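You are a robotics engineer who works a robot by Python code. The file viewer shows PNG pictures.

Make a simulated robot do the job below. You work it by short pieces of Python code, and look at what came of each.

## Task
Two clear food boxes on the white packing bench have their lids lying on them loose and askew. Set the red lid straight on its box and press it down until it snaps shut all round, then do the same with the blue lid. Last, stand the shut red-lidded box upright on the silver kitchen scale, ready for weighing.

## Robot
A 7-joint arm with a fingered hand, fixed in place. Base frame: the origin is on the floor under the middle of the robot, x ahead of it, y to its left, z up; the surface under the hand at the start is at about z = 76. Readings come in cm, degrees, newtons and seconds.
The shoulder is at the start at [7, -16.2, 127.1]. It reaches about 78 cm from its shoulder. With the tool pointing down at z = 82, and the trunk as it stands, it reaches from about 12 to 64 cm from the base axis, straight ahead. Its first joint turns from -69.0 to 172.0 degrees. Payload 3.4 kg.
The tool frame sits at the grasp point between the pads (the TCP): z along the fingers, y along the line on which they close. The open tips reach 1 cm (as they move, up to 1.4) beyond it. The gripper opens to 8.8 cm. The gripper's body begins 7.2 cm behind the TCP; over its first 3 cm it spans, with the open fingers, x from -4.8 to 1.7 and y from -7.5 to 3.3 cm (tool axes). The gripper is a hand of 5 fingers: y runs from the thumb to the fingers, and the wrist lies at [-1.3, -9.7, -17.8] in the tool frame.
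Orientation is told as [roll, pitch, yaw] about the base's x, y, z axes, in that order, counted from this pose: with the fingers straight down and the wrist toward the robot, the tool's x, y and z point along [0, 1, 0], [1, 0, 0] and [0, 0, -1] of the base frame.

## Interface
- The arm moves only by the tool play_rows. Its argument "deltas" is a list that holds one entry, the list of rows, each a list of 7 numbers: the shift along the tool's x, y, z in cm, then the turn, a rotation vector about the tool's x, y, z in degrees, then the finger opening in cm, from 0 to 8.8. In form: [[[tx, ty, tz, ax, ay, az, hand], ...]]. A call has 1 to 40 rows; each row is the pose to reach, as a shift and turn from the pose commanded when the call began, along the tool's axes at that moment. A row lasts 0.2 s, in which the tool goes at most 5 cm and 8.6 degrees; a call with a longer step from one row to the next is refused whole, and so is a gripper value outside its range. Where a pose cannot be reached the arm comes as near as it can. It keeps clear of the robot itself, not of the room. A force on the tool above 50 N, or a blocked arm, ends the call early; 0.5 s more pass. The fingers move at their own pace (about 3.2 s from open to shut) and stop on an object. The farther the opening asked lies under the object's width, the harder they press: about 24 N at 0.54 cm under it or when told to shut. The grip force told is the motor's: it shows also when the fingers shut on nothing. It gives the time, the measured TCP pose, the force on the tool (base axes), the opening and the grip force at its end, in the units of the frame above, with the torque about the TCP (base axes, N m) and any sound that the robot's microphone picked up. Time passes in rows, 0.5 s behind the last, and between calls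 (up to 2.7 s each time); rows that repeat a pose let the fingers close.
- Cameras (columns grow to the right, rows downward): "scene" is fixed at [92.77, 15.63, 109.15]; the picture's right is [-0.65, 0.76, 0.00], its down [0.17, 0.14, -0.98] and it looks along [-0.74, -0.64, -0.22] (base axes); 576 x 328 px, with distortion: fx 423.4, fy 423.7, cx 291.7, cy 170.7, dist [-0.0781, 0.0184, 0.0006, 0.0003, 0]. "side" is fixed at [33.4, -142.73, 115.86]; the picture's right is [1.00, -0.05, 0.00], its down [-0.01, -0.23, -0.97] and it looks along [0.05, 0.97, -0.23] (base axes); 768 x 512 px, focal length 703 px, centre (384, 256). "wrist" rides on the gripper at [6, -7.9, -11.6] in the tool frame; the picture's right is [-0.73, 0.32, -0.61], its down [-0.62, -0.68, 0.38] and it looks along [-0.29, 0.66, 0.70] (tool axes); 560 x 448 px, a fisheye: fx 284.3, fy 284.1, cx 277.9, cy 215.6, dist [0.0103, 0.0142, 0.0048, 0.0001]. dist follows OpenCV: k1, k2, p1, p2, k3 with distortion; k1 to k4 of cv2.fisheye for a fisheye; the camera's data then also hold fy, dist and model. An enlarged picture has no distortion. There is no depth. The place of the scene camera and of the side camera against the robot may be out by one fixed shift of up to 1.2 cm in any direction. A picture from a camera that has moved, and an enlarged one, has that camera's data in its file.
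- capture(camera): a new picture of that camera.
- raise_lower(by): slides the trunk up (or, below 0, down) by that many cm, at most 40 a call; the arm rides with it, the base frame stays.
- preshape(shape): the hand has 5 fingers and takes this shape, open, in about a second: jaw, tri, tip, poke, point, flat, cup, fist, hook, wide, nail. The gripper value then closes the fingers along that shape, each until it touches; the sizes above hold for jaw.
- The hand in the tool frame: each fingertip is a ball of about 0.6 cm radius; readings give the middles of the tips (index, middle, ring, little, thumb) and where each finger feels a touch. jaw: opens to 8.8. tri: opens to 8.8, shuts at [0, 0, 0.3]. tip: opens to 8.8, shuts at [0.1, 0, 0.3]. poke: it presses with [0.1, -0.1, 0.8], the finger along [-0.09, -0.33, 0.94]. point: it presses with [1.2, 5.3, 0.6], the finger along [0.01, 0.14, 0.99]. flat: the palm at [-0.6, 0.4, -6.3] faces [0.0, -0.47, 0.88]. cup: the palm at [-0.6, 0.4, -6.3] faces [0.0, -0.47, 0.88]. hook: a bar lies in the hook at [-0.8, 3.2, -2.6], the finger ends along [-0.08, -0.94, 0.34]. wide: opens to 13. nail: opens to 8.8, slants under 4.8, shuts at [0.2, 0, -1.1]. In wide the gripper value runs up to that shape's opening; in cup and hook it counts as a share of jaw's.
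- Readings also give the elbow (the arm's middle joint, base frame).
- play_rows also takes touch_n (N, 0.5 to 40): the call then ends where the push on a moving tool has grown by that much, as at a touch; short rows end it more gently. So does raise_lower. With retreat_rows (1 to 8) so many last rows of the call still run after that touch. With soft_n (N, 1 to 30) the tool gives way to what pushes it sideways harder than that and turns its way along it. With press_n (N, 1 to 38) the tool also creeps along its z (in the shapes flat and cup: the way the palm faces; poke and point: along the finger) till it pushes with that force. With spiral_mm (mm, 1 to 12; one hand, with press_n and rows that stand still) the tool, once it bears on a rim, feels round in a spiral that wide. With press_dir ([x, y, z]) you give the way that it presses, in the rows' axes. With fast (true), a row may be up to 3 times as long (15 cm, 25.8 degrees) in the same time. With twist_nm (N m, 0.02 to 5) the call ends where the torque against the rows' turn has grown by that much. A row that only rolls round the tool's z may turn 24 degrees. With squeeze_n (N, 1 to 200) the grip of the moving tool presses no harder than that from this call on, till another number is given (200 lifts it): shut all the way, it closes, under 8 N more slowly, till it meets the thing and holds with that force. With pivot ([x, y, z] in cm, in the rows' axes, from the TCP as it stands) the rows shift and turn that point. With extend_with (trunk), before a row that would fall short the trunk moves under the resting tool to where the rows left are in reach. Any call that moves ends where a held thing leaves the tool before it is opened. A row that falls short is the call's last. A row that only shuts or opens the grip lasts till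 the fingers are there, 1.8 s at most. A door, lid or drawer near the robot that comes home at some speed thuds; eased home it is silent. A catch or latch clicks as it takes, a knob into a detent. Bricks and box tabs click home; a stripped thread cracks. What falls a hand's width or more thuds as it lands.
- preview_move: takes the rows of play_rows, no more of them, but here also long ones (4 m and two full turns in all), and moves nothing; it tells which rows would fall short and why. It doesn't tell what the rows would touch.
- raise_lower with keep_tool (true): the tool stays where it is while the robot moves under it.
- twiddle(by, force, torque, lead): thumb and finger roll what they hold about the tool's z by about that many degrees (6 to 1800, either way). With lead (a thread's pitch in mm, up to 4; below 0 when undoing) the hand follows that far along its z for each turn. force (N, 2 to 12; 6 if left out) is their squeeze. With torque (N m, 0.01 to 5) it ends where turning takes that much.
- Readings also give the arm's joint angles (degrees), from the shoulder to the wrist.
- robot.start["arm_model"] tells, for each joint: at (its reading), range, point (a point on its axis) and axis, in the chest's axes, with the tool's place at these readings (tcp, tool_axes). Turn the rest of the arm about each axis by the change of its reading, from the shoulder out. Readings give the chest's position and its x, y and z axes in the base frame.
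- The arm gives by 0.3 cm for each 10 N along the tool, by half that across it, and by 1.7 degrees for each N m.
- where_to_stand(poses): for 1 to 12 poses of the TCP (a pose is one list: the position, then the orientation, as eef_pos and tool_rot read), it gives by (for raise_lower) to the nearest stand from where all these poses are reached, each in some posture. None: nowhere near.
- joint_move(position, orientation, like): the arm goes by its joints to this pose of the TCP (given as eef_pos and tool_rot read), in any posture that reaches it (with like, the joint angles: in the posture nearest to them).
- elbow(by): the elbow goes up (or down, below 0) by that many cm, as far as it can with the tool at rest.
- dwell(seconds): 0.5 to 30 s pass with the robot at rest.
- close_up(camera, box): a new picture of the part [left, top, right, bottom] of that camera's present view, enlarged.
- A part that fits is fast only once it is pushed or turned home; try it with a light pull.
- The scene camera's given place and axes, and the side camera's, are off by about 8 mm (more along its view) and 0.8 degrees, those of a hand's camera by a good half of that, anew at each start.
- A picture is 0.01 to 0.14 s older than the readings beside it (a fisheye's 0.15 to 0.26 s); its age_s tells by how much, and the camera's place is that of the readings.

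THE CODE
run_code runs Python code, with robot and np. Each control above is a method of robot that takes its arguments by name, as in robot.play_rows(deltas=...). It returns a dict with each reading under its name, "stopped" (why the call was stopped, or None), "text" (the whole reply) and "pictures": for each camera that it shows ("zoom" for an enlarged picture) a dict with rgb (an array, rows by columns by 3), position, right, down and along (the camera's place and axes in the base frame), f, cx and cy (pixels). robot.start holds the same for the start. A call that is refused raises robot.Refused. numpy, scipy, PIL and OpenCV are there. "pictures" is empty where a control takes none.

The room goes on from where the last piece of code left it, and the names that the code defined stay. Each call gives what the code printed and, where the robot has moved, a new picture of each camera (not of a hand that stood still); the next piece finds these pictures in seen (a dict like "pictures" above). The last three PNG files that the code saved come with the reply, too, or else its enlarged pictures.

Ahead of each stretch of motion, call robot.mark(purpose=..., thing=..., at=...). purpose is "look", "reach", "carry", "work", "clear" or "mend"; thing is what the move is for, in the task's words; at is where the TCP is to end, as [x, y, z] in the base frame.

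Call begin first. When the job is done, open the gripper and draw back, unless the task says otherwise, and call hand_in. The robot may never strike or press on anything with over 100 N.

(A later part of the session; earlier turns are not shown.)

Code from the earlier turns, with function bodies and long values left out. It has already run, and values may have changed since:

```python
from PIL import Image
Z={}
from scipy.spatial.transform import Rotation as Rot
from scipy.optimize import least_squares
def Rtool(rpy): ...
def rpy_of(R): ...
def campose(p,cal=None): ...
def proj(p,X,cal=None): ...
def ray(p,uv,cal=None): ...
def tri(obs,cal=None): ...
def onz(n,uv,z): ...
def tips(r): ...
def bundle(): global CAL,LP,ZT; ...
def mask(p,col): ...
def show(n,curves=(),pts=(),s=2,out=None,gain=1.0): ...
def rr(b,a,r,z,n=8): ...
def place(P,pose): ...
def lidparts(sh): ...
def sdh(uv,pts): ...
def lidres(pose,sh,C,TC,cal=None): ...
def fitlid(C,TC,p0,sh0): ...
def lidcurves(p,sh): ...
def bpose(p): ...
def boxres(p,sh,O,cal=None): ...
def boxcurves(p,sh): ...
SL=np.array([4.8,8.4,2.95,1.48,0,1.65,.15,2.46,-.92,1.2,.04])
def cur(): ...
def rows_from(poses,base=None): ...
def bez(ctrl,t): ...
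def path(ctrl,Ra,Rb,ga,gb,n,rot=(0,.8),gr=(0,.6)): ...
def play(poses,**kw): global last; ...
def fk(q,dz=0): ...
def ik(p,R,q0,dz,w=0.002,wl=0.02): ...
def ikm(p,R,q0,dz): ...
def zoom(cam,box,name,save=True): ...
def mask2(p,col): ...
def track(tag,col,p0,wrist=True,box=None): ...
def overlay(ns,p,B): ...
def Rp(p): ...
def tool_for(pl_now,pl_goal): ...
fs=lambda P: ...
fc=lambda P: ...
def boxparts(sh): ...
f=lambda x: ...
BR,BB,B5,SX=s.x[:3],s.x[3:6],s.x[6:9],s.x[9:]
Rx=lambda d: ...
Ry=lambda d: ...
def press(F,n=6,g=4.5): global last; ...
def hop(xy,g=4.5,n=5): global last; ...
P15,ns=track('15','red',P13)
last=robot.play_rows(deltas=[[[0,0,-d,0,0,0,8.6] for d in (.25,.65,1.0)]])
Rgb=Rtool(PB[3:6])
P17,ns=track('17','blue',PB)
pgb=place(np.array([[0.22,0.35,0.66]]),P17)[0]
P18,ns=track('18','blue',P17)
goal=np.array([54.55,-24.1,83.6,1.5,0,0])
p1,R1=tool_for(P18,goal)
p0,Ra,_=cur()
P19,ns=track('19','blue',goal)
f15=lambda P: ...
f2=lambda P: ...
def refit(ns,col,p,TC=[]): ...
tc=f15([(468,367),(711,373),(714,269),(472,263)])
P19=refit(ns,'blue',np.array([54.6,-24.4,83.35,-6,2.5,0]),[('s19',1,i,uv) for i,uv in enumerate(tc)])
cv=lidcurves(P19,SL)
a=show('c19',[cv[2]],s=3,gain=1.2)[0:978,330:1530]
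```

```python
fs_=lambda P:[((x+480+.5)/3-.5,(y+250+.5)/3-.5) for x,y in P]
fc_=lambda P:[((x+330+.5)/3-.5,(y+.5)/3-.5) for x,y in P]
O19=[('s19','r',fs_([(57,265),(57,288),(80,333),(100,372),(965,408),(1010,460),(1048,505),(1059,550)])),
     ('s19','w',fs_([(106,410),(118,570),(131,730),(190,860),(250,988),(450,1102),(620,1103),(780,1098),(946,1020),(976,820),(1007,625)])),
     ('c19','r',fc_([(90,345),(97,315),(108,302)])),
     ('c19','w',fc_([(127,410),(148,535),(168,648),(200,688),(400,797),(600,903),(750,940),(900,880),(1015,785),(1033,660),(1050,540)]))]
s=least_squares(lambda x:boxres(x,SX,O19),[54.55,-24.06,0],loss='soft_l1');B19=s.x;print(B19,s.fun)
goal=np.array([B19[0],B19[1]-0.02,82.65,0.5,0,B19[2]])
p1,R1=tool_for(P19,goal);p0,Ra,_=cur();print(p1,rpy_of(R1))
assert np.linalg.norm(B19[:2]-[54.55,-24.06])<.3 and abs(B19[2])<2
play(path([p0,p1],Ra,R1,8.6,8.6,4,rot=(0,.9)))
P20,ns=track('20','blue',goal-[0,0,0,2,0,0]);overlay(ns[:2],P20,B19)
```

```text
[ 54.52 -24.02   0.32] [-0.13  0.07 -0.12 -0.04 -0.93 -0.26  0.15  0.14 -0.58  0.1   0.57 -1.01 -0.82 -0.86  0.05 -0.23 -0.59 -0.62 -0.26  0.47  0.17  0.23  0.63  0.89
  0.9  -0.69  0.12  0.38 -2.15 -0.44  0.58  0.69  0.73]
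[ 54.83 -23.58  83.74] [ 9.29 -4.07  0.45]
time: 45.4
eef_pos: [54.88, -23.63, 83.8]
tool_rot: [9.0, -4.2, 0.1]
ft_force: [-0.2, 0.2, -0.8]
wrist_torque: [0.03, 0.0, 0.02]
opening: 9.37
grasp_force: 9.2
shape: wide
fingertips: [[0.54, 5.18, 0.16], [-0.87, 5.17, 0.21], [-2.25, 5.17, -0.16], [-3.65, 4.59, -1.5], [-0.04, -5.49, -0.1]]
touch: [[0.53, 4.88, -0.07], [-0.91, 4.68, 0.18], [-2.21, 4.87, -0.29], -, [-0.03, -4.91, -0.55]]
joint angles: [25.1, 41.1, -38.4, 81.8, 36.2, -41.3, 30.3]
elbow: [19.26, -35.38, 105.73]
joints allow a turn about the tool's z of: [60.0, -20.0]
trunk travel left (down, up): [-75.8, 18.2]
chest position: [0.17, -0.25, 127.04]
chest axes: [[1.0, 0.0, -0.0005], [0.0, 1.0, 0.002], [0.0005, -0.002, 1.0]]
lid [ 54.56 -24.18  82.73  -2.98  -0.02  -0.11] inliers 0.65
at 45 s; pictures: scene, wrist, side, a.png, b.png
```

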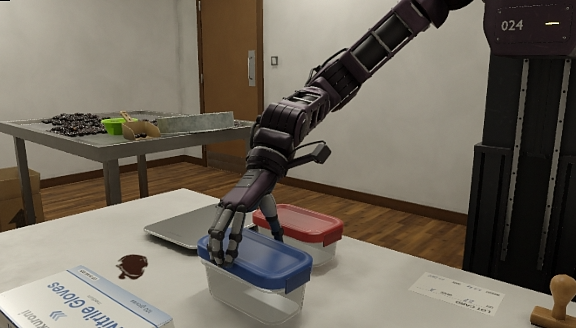

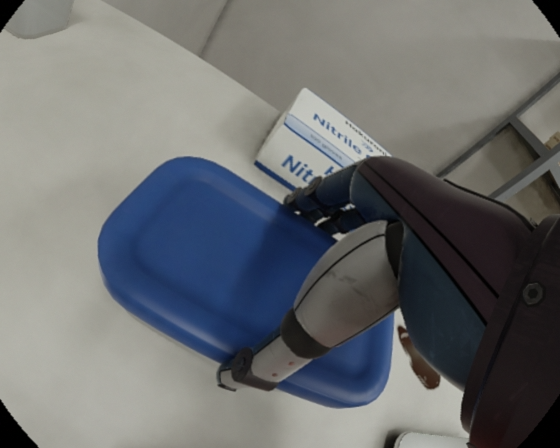

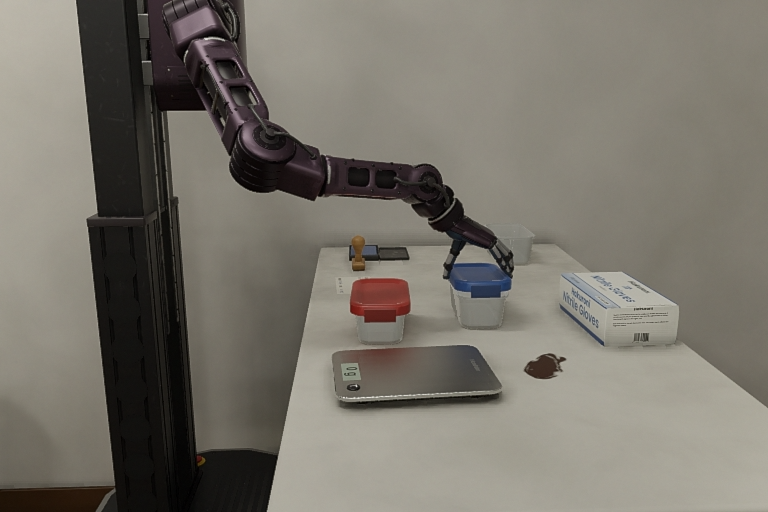

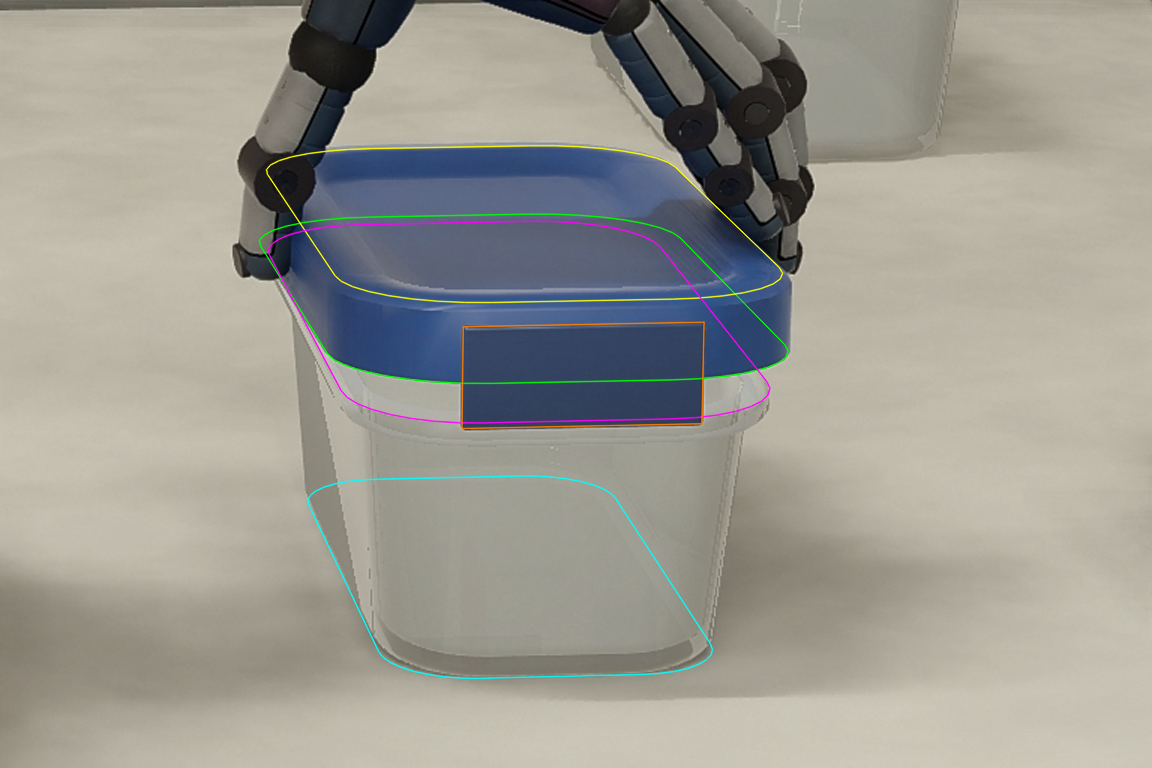

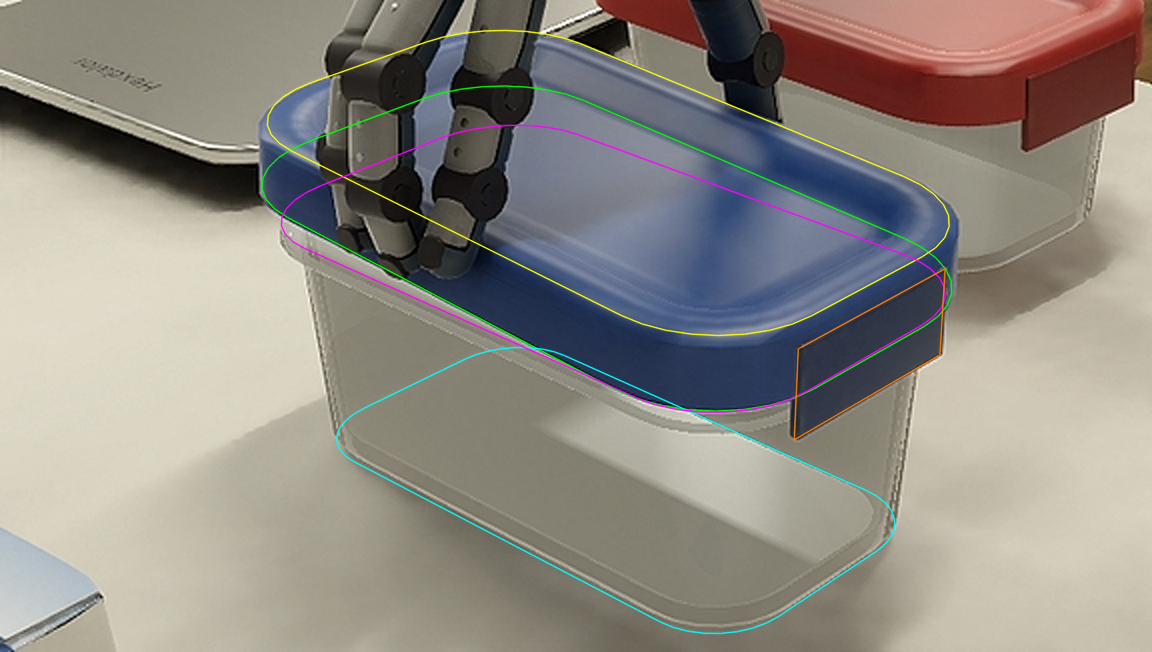

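```python
p0,Ra,_=cur()
Rz=lambda d:Rot.from_euler('z',d,degrees=True).as_matrix()
R1=Rz(.4)@Ra
play([(p0+[-.05,.28,-.03],R1,8.6),(p0+[-.05,.3,-.35],R1,8.6),(p0+[-.05,.2,-.52],Rx(.5)@R1,8.6),(p0+[-.05,0,-.6],Rx(1.3)@R1,8.6)])
P21,ns=track('21','blue',P20-[0,0,.55,0,0,0]);overlay(ns[:2],P21,B19)
```

```text
time: 46.7
eef_pos: [54.87, -23.71, 83.05]
tool_rot: [10.5, -3.9, 0.6]
ft_force: [-0.7, 0.2, -0.4]
wrist_torque: [-0.02, 0.05, 0.03]
opening: 9.42
grasp_force: 10.0
shape: wide
fingertips: [[0.54, 5.18, 0.16], [-0.87, 5.04, 0.21], [-2.37, 5.13, 0.03], [-3.65, 4.59, -1.5], [0.11, -5.5, -0.11]]
touch: [[0.49, 4.8, 0.15], [-0.92, 4.69, 0.17], [-2.29, 4.71, -0.26], -, [0.11, -5.02, -0.54]]
joint angles: [25.2, 41.0, -39.0, 79.6, 39.5, -38.9, 27.9]
elbow: [19.33, -35.19, 105.97]
joints allow a turn about the tool's z of: [60.0, -10.0]
trunk travel left (down, up): [-75.8, 18.2]
chest position: [0.18, -0.25, 127.04]
chest axes: [[1.0, 0.0, -0.0006], [0.0, 1.0, 0.002], [0.0006, -0.002, 1.0]]
lid [ 54.45 -24.01  81.98  -1.16   0.61  -0.36] inliers 0.68
at 47 s; pictures: scene, wrist, side, a.png, b.png
```

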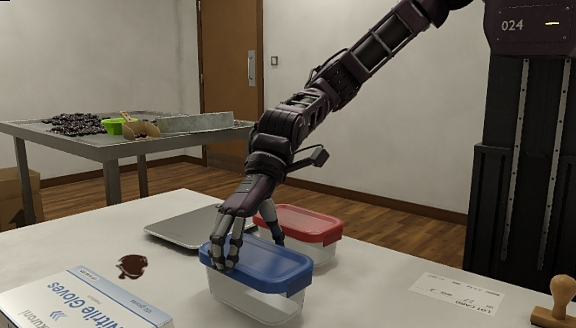

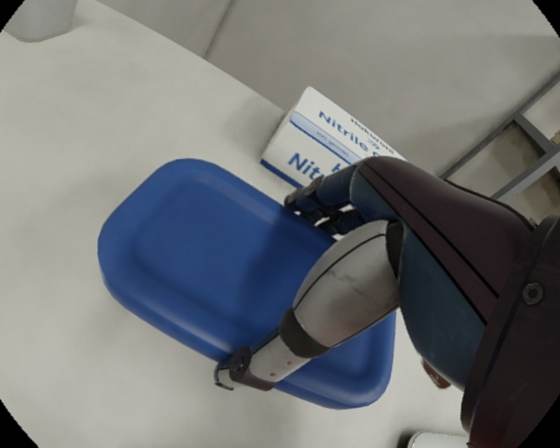

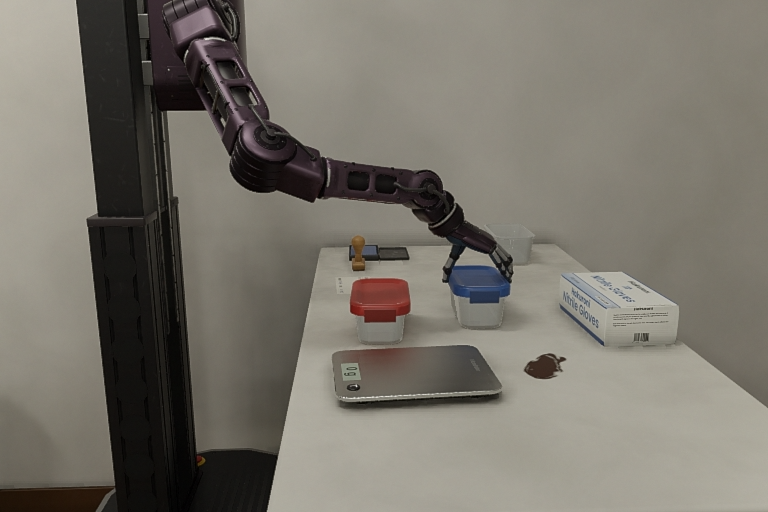

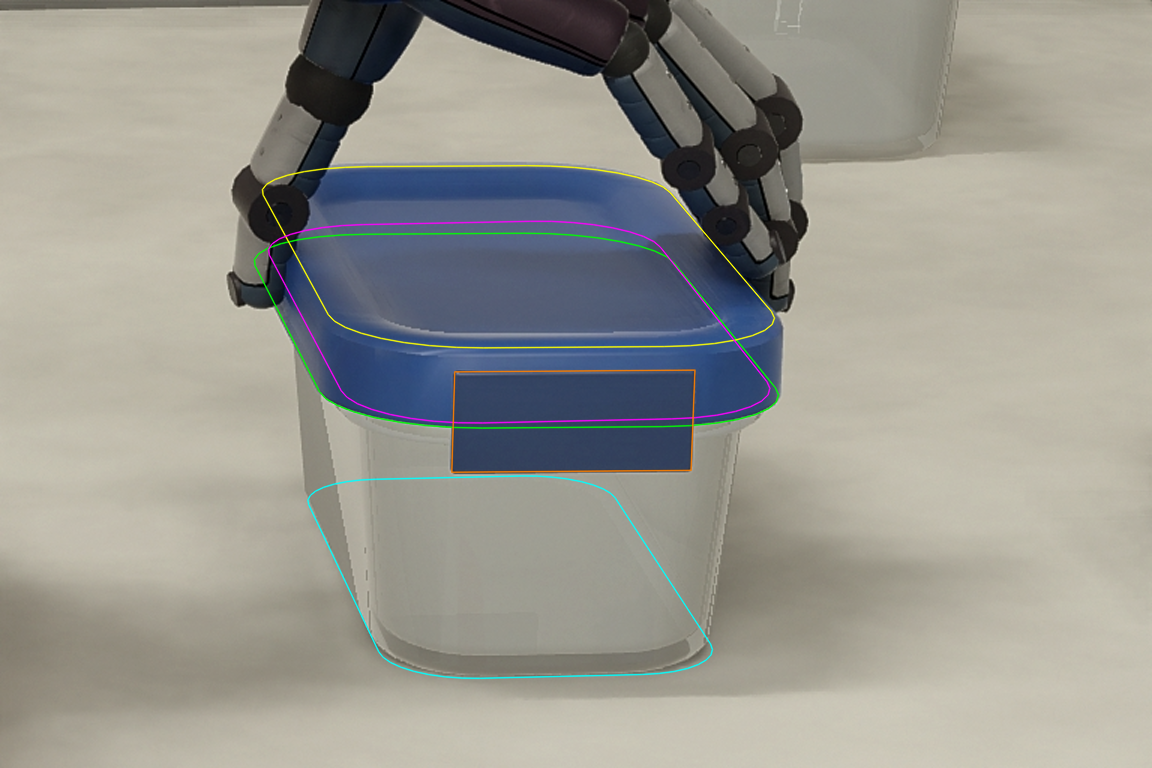

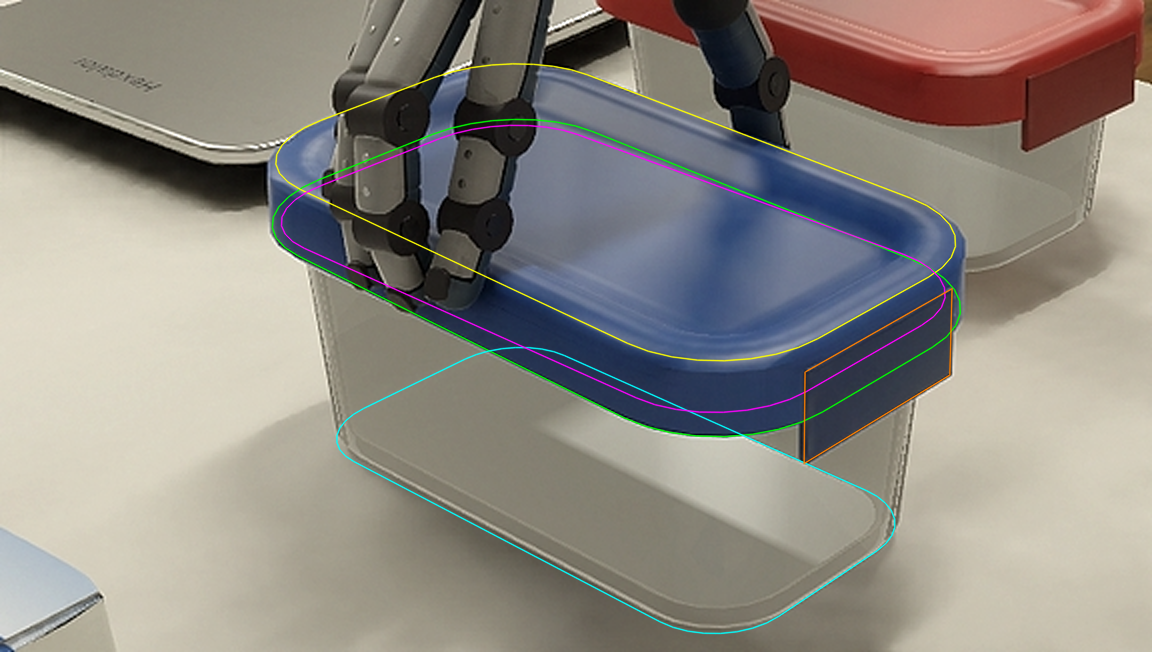

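```python
p0,Ra,_=cur()
play([(p0-[0,0,d],Ra,8.6) for d in [.25,.5,.7,.9,1.1,1.25]],touch_n=5)
P22,ns=track('22','blue',P21+[0,0,last['eef_pos'][2]-p0[2],1,0,0]);overlay(ns[:2],P22,None)
```

```text
time: 48.5
eef_pos: [54.9, -23.65, 82.44]
tool_rot: [10.6, -3.9, 0.5]
ft_force: [-0.4, -0.3, 0.8]
wrist_torque: [0.0, -0.09, -0.02]
opening: 9.39
grasp_force: 10.2
shape: wide
fingertips: [[0.58, 5.26, 0.1], [-0.86, 5.14, 0.16], [-2.16, 5.1, 0.08], [-3.65, 4.59, -1.5], [-0.17, -5.43, -0.15]]
touch: [[0.46, 4.84, -0.08], [-0.88, 4.69, 0.22], [-2.34, 4.73, -0.32], -, [-0.18, -5.02, -0.65]]
joint angles: [25.2, 40.4, -39.2, 78.2, 39.6, -37.9, 27.2]
elbow: [19.61, -34.95, 105.61]
joints allow a turn about the tool's z of: [60.0, -10.0]
trunk travel left (down, up): [-75.7, 18.3]
chest position: [-0.04, -0.2, 127.08]
chest axes: [[1.0, 0.0, -0.0001], [0.0, 1.0, 0.0018], [0.0001, -0.0018, 1.0]]
stopped in row 6: the force on the tool changed by as much as was asked; the commanded pose now lies on the row's line, as far along as the tool got
lid [ 54.52 -24.05  81.41  -0.16  -0.02   0.34] inliers 0.67
at 48 s; pictures: scene, wrist, side, a.png, b.png
```

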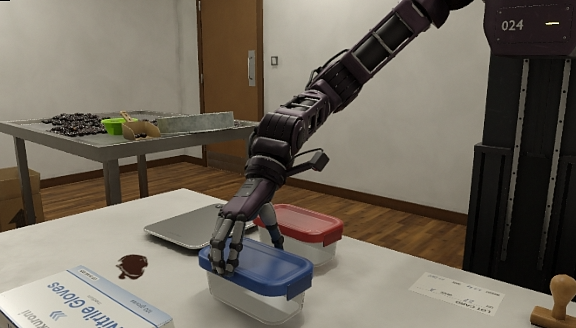

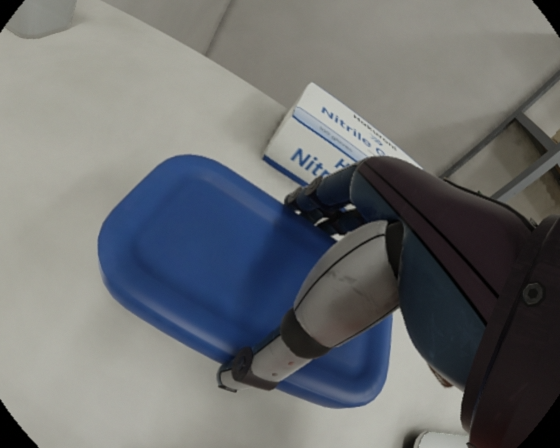

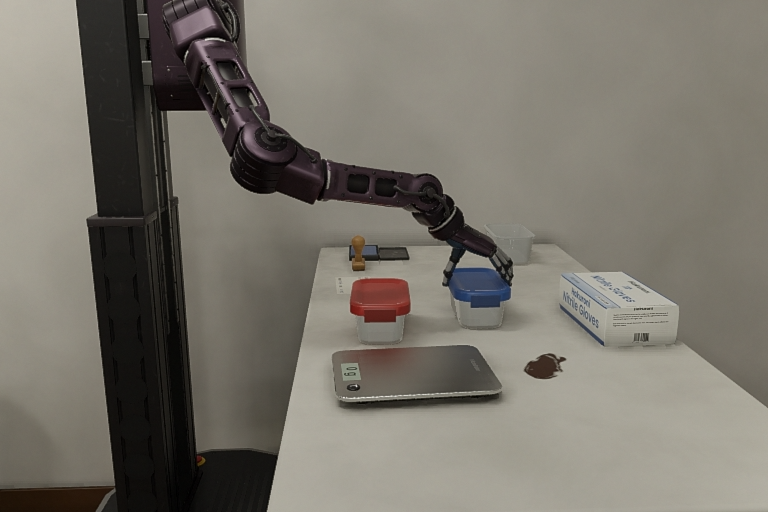

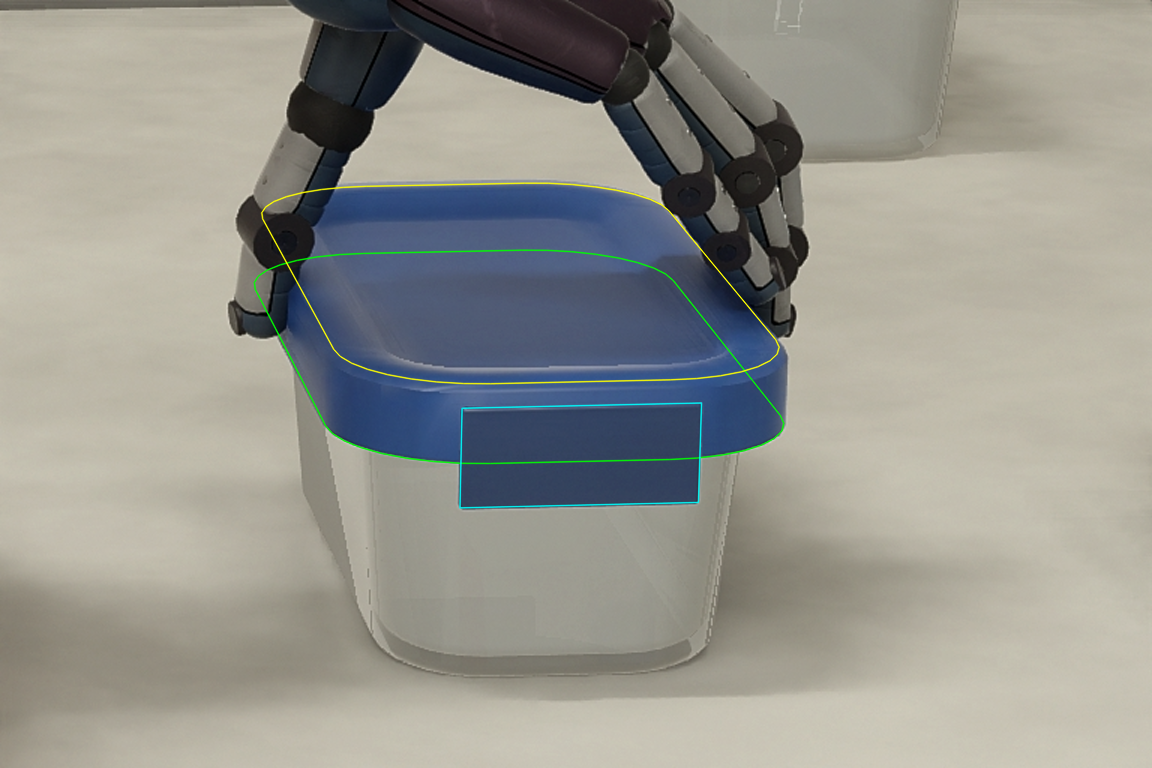

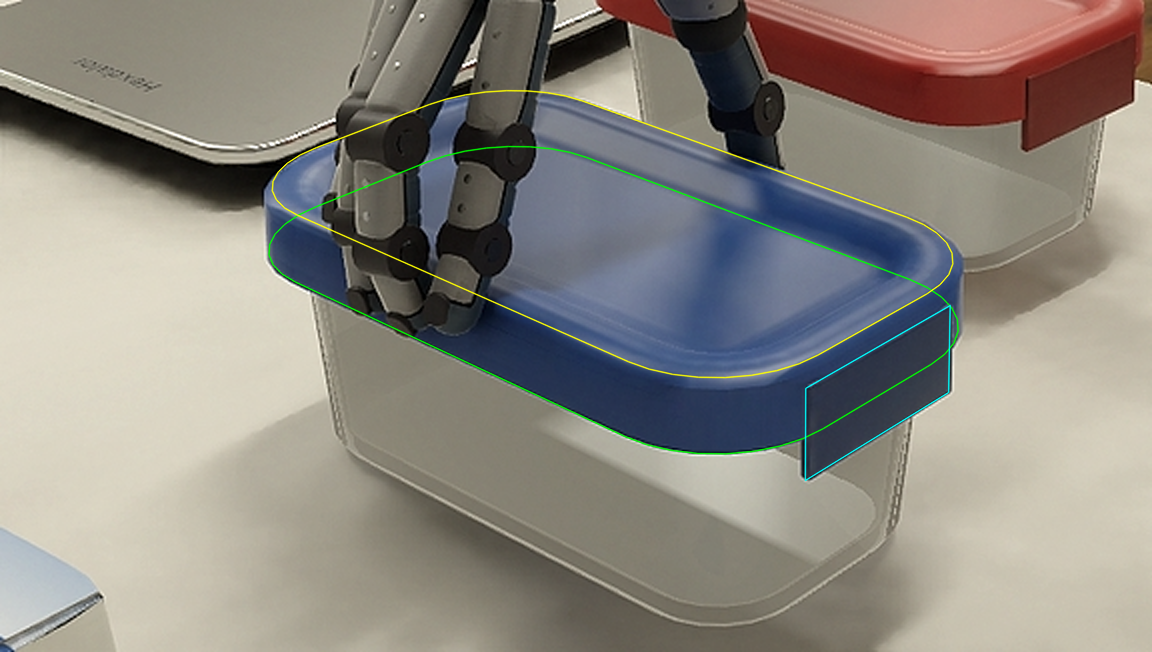

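```python
p0,Ra,_=cur()
robot.mark(purpose='work',thing='blue lid',at=[float(p0[0]),float(p0[1]),float(p0[2]-.2)])
d=Ra.T@np.array([0,0,-1.])
last=robot.play_rows(deltas=[[[0,0,0,0,0,0,8.6]]*7],press_n=20,press_dir=[float(v) for v in d],squeeze_n=22);print(last['text'])
P23,ns=track('23','blue',P22);overlay(ns[:2],P23,None)
```

```text
time: 50.4
eef_pos: [55.01, -23.75, 82.1]
tool_rot: [10.7, -4.8, 0.4]
ft_force: [-0.8, -1.2, 17.3]
mean force: [-2.03, -0.78, 15.44]
wrist_torque: [-0.14, -0.4, -0.16]
opening: 9.34
grasp_force: 12.2
shape: wide
fingertips: [[0.63, 5.53, 0.01], [-0.86, 5.14, 0.16], [-2.34, 5.31, -0.16], [-3.47, 4.34, -1.38], [0.4, -5.31, -0.11]]
touch: [[0.6, 4.86, -0.17], [-0.84, 4.81, 0.18], [-2.27, 4.8, -0.56], [-3.54, 4.27, -1.06], [0.38, -4.78, -0.63]]
joint angles: [25.3, 39.7, -39.4, 76.1, 39.9, -35.9, 26.0]
elbow: [19.76, -34.32, 105.35]
joints allow a turn about the tool's z of: [70.0, -10.0]
trunk travel left (down, up): [-75.7, 18.3]
chest position: [-0.25, -0.13, 127.09]
chest axes: [[1.0, 0.0001, 0.0018], [-0.0001, 1.0, 0.0009], [-0.0018, -0.0009, 1.0]]
heard: snap
lid [ 54.83 -23.91  81.29  -0.12   0.07  -2.41] inliers 0.59
at 50 s; pictures: scene, wrist, side, a.png, b.png
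```

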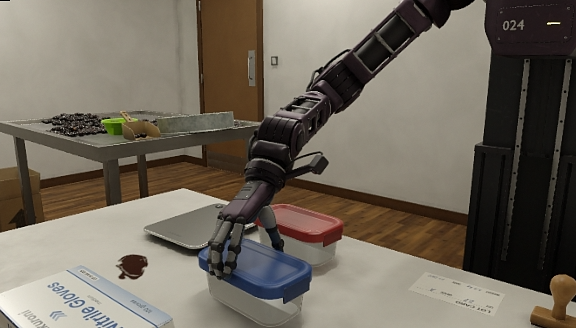

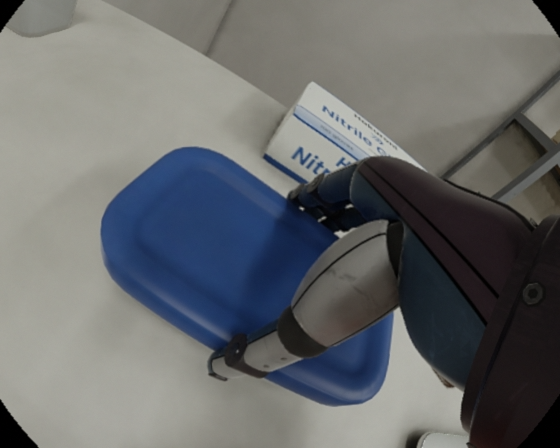

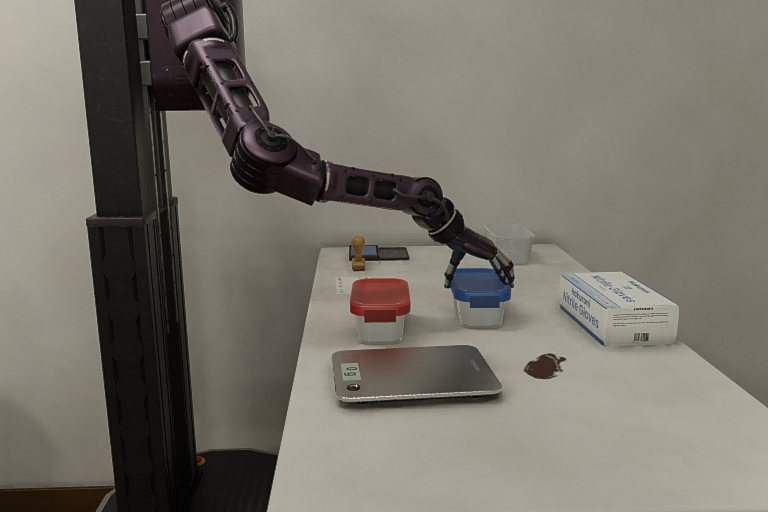

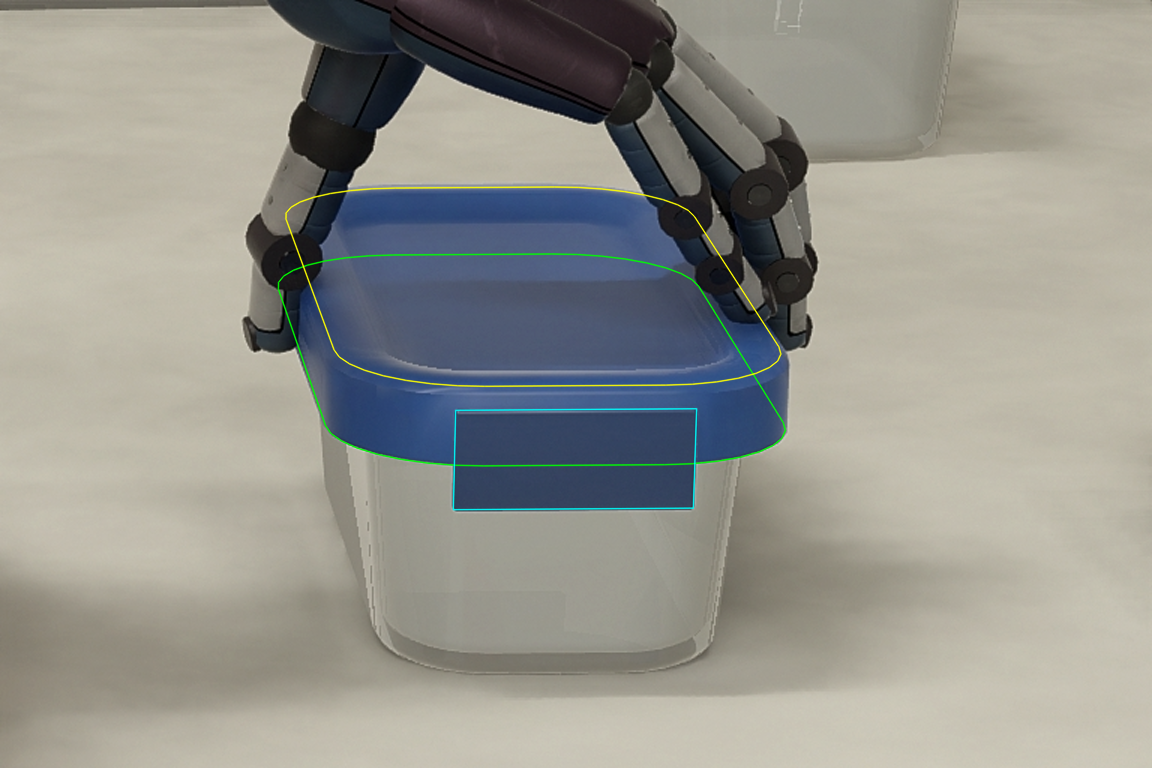

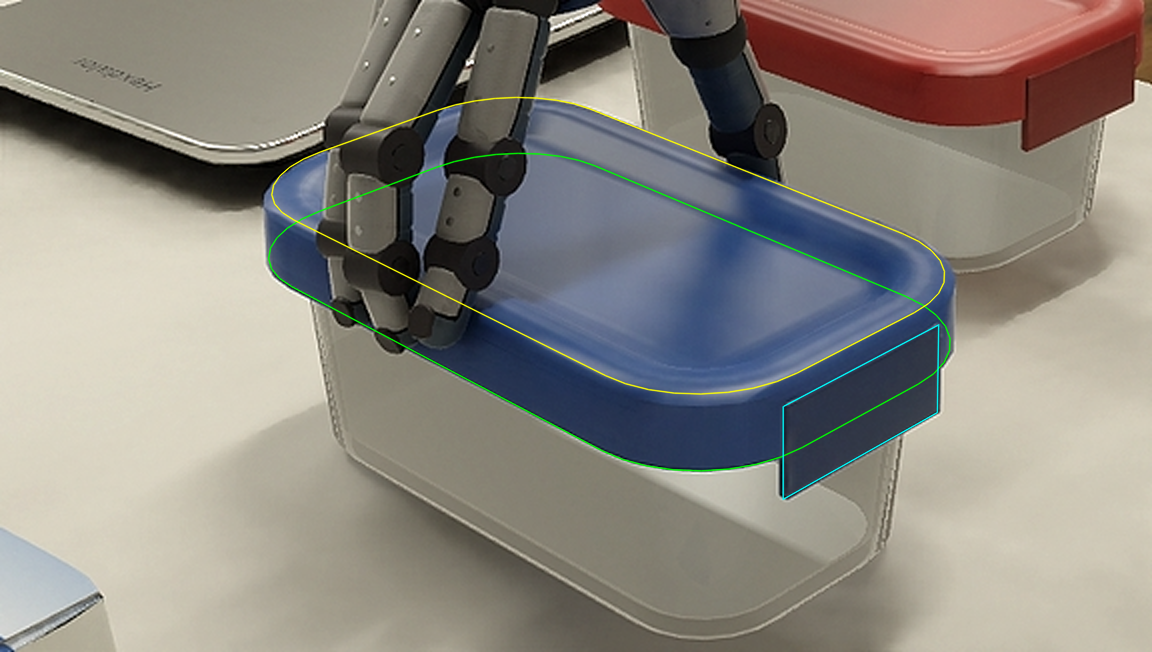

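```python
p0,Ra,_=cur()
robot.mark(purpose='work',thing='blue lid',at=[float(p0[0]),float(p0[1]),float(p0[2]+1)])
play([(p0+[0,0,d],Ra,8.6) for d in (.4,.8,1.25,1.6)],squeeze_n=12)
P24,ns=track('24','blue',P23+[0,0,.75,0,0,1]);overlay(ns[:2],P24,[P23[0],P23[1],P23[5]])
```

```text
time: 51.8
eef_pos: [54.93, -23.65, 82.82]
tool_rot: [10.6, -3.9, 0.5]
ft_force: [0.2, -0.6, -0.2]
wrist_torque: [0.01, 0.03, -0.02]
opening: 8.24
grasp_force: 4.9
shape: wide
fingertips: [[0.52, 5.42, 0.0], [-1.0, 5.34, 0.26], [-2.31, 5.41, -0.06], [-3.46, 4.21, -1.3], [0.52, -5.23, 0.13]]
touch: [[0.43, 5.18, 0.24], [-1.02, 5.06, 0.34], [-2.28, 4.94, -0.47], [-3.6, 4.27, -0.84], [0.43, -4.55, -0.76]]
joint angles: [25.1, 40.8, -38.9, 78.9, 39.8, -38.5, 27.3]
elbow: [19.09, -35.05, 106.02]
joints allow a turn about the tool's z of: [60.0, -10.0]
trunk travel left (down, up): [-75.7, 18.3]
chest position: [-0.03, -0.24, 127.02]
chest axes: [[1.0, 0.0, -0.0007], [0.0, 1.0, 0.002], [0.0007, -0.002, 1.0]]
lid [ 54.49 -24.1   81.77  -3.11   2.73  -1.42] inliers 0.51
at 52 s; pictures: scene, wrist, side, a.png, b.png
```

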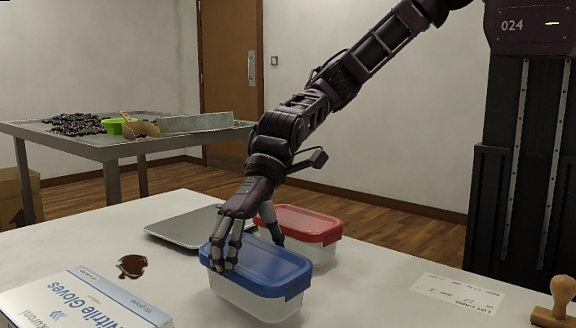

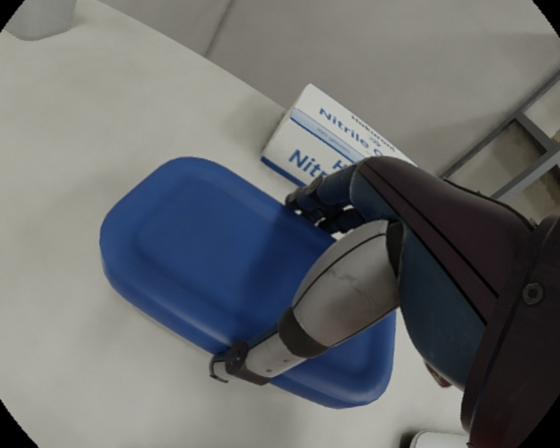

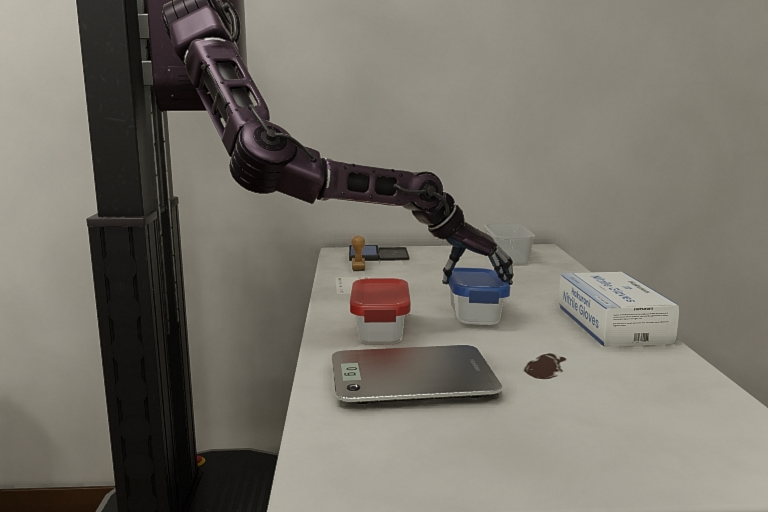

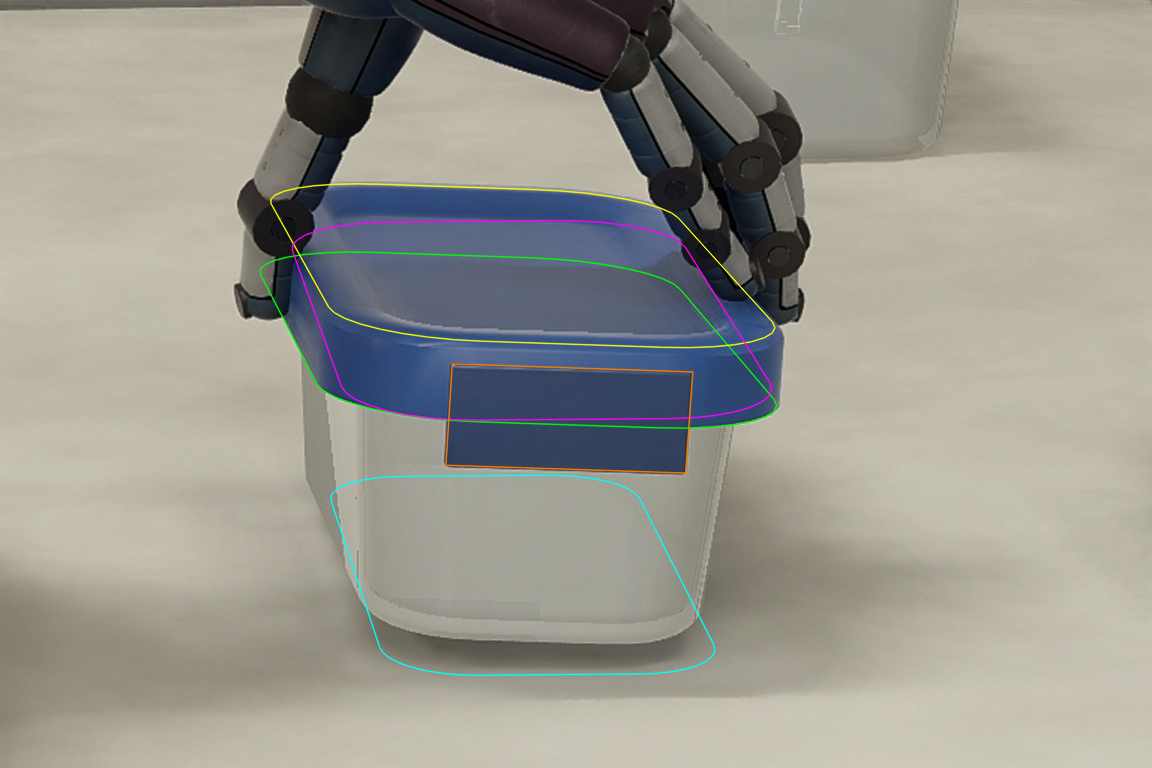

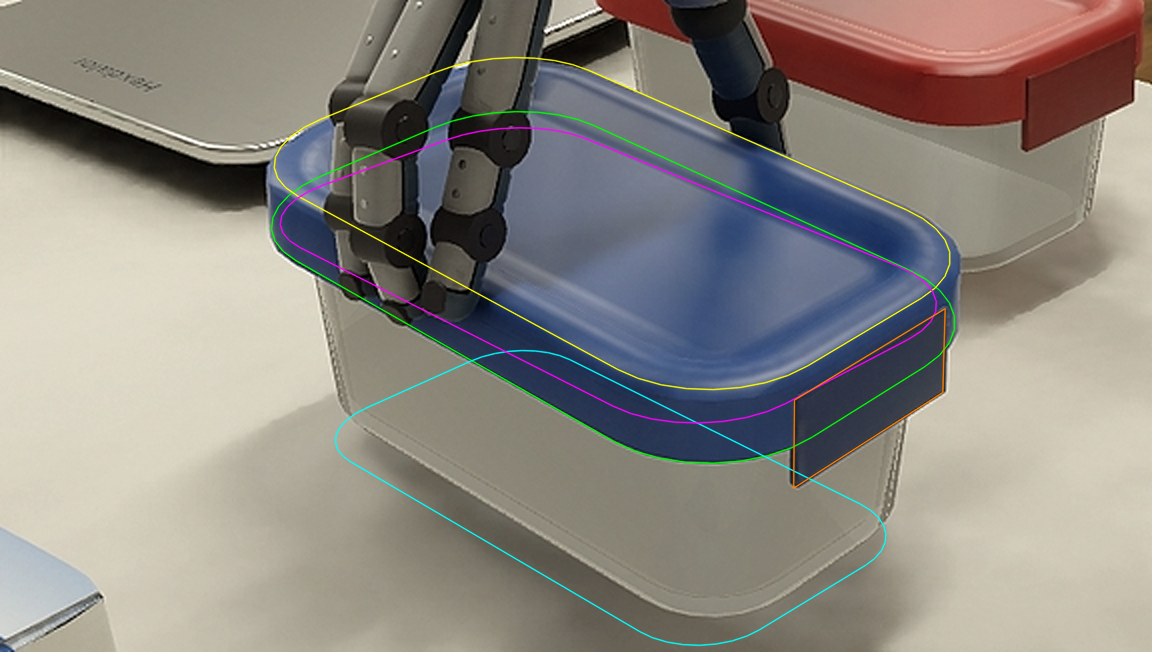

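```python
P25,ns=track('25','red',P15,wrist=False)
assert np.linalg.norm(P25[:3]-P15[:3])<.5
p0,Ra,_=cur()
robot.mark(purpose='clear',thing='blue lid',at=[float(p0[0]),float(p0[1]),float(p0[2]-.5)])
play([(p0-[0,0,d],Ra,8.6) for d in (.25,.5)]+[(p0-[0,0,.5],Ra,11.3)])
p0,Ra,_=cur()
Rr=Rtool([0,0,P25[5]]);pr=place(np.array([[0.22,0.3,0.58]]),np.r_[P25[:2],81.42,0,0,P25[5]])[0]
p1=pr+[0,0,1.8]
robot.mark(purpose='reach',thing='red-lidded box',at=[float(v) for v in pr])
ps=path([p0,p0+[0,0,7],p1+[0,0,4.5],p1],Ra,Rr,11.3,11.3,12,rot=(.1,.85))
pv=robot.preview_move(deltas=[rows_from(ps)])['text'];print(pv)
if pv.startswith('every') and last['opening']>10.8: play(ps)
P26,ns=track('26','red',P25,wrist=False);print((tips(last)-P26[:3])@Rp(P26))
P27,ns=track('27','blue',P23,wrist=False);overlay(ns[:2],P27,None)
```

```text
lid [ 37.25 -30.53  81.42  -0.02   0.03  -2.39] inliers 0.6
time: 53.9
eef_pos: [54.71, -23.65, 82.35]
tool_rot: [10.5, -3.9, 0.5]
ft_force: [-0.3, 0.1, 0.3]
wrist_torque: [0.0, 0.04, 0.0]
opening: 11.21
grasp_force: 0.1
shape: wide
fingertips: [[0.49, 6.25, -0.48], [-0.96, 6.34, -0.47], [-2.32, 6.37, -0.67], [-3.56, 5.87, -2.35], [0.02, -6.39, -0.62]]
joint angles: [25.1, 40.3, -39.1, 77.8, 39.8, -37.7, 26.8]
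elbow: [19.62, -34.87, 105.61]
joints allow a turn about the tool's z of: [60.0, -10.0]
trunk travel left (down, up): [-75.7, 18.3]
chest position: [-0.05, -0.23, 127.02]
chest axes: [[1.0, 0.0, -0.0005], [0.0, 1.0, 0.0019], [0.0005, -0.0019, 1.0]]
every row is in reach
fingertips at the last pose, as now bent (base frame): [[43.9, -30.0, 84.1], [43.9, -31.4, 84.0], [43.9, -32.8, 84.2], [43.3, -34.1, 85.9], [31.4, -30.0, 84.1]]
time: 57.4
eef_pos: [37.81, -30.18, 83.43]
tool_rot: [0.3, 0.0, -2.5]
ft_force: [0.6, 0.1, -0.3]
wrist_torque: [-0.01, -0.02, 0.01]
opening: 11.28
grasp_force: 0.1
shape: wide
fingertips: [[0.49, 6.25, -0.48], [-0.96, 6.34, -0.47], [-2.32, 6.37, -0.67], [-3.56, 5.87, -2.35], [0.02, -6.39, -0.62]]
joint angles: [-9.7, 61.7, -26.1, 112.9, 17.4, -45.0, 53.5]
elbow: [6.83, -42.95, 110.81]
joints allow a turn about the tool's z of: [40.0, -30.0]
trunk travel left (down, up): [-75.7, 18.3]
chest position: [-0.01, -0.28, 127.09]
chest axes: [[1.0, 0.0, 0.0], [0.0, 1.0, 0.0022], [0.0, -0.0022, 1.0]]
lid [ 37.25 -30.54  81.42  -0.03   0.05  -2.4 ] inliers 0.67
[[ 6.8   0.86  2.5 ]
 [ 6.88 -0.59  2.48]
 [ 6.91 -1.95  2.67]
 [ 6.41 -3.2   4.35]
 [-5.84  0.41  2.63]]
lid [ 54.52 -23.95  81.3   -0.12   0.14  -2.08] inliers 0.93
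at 57 s; pictures: scene, wrist, side, a.png, b.png
```

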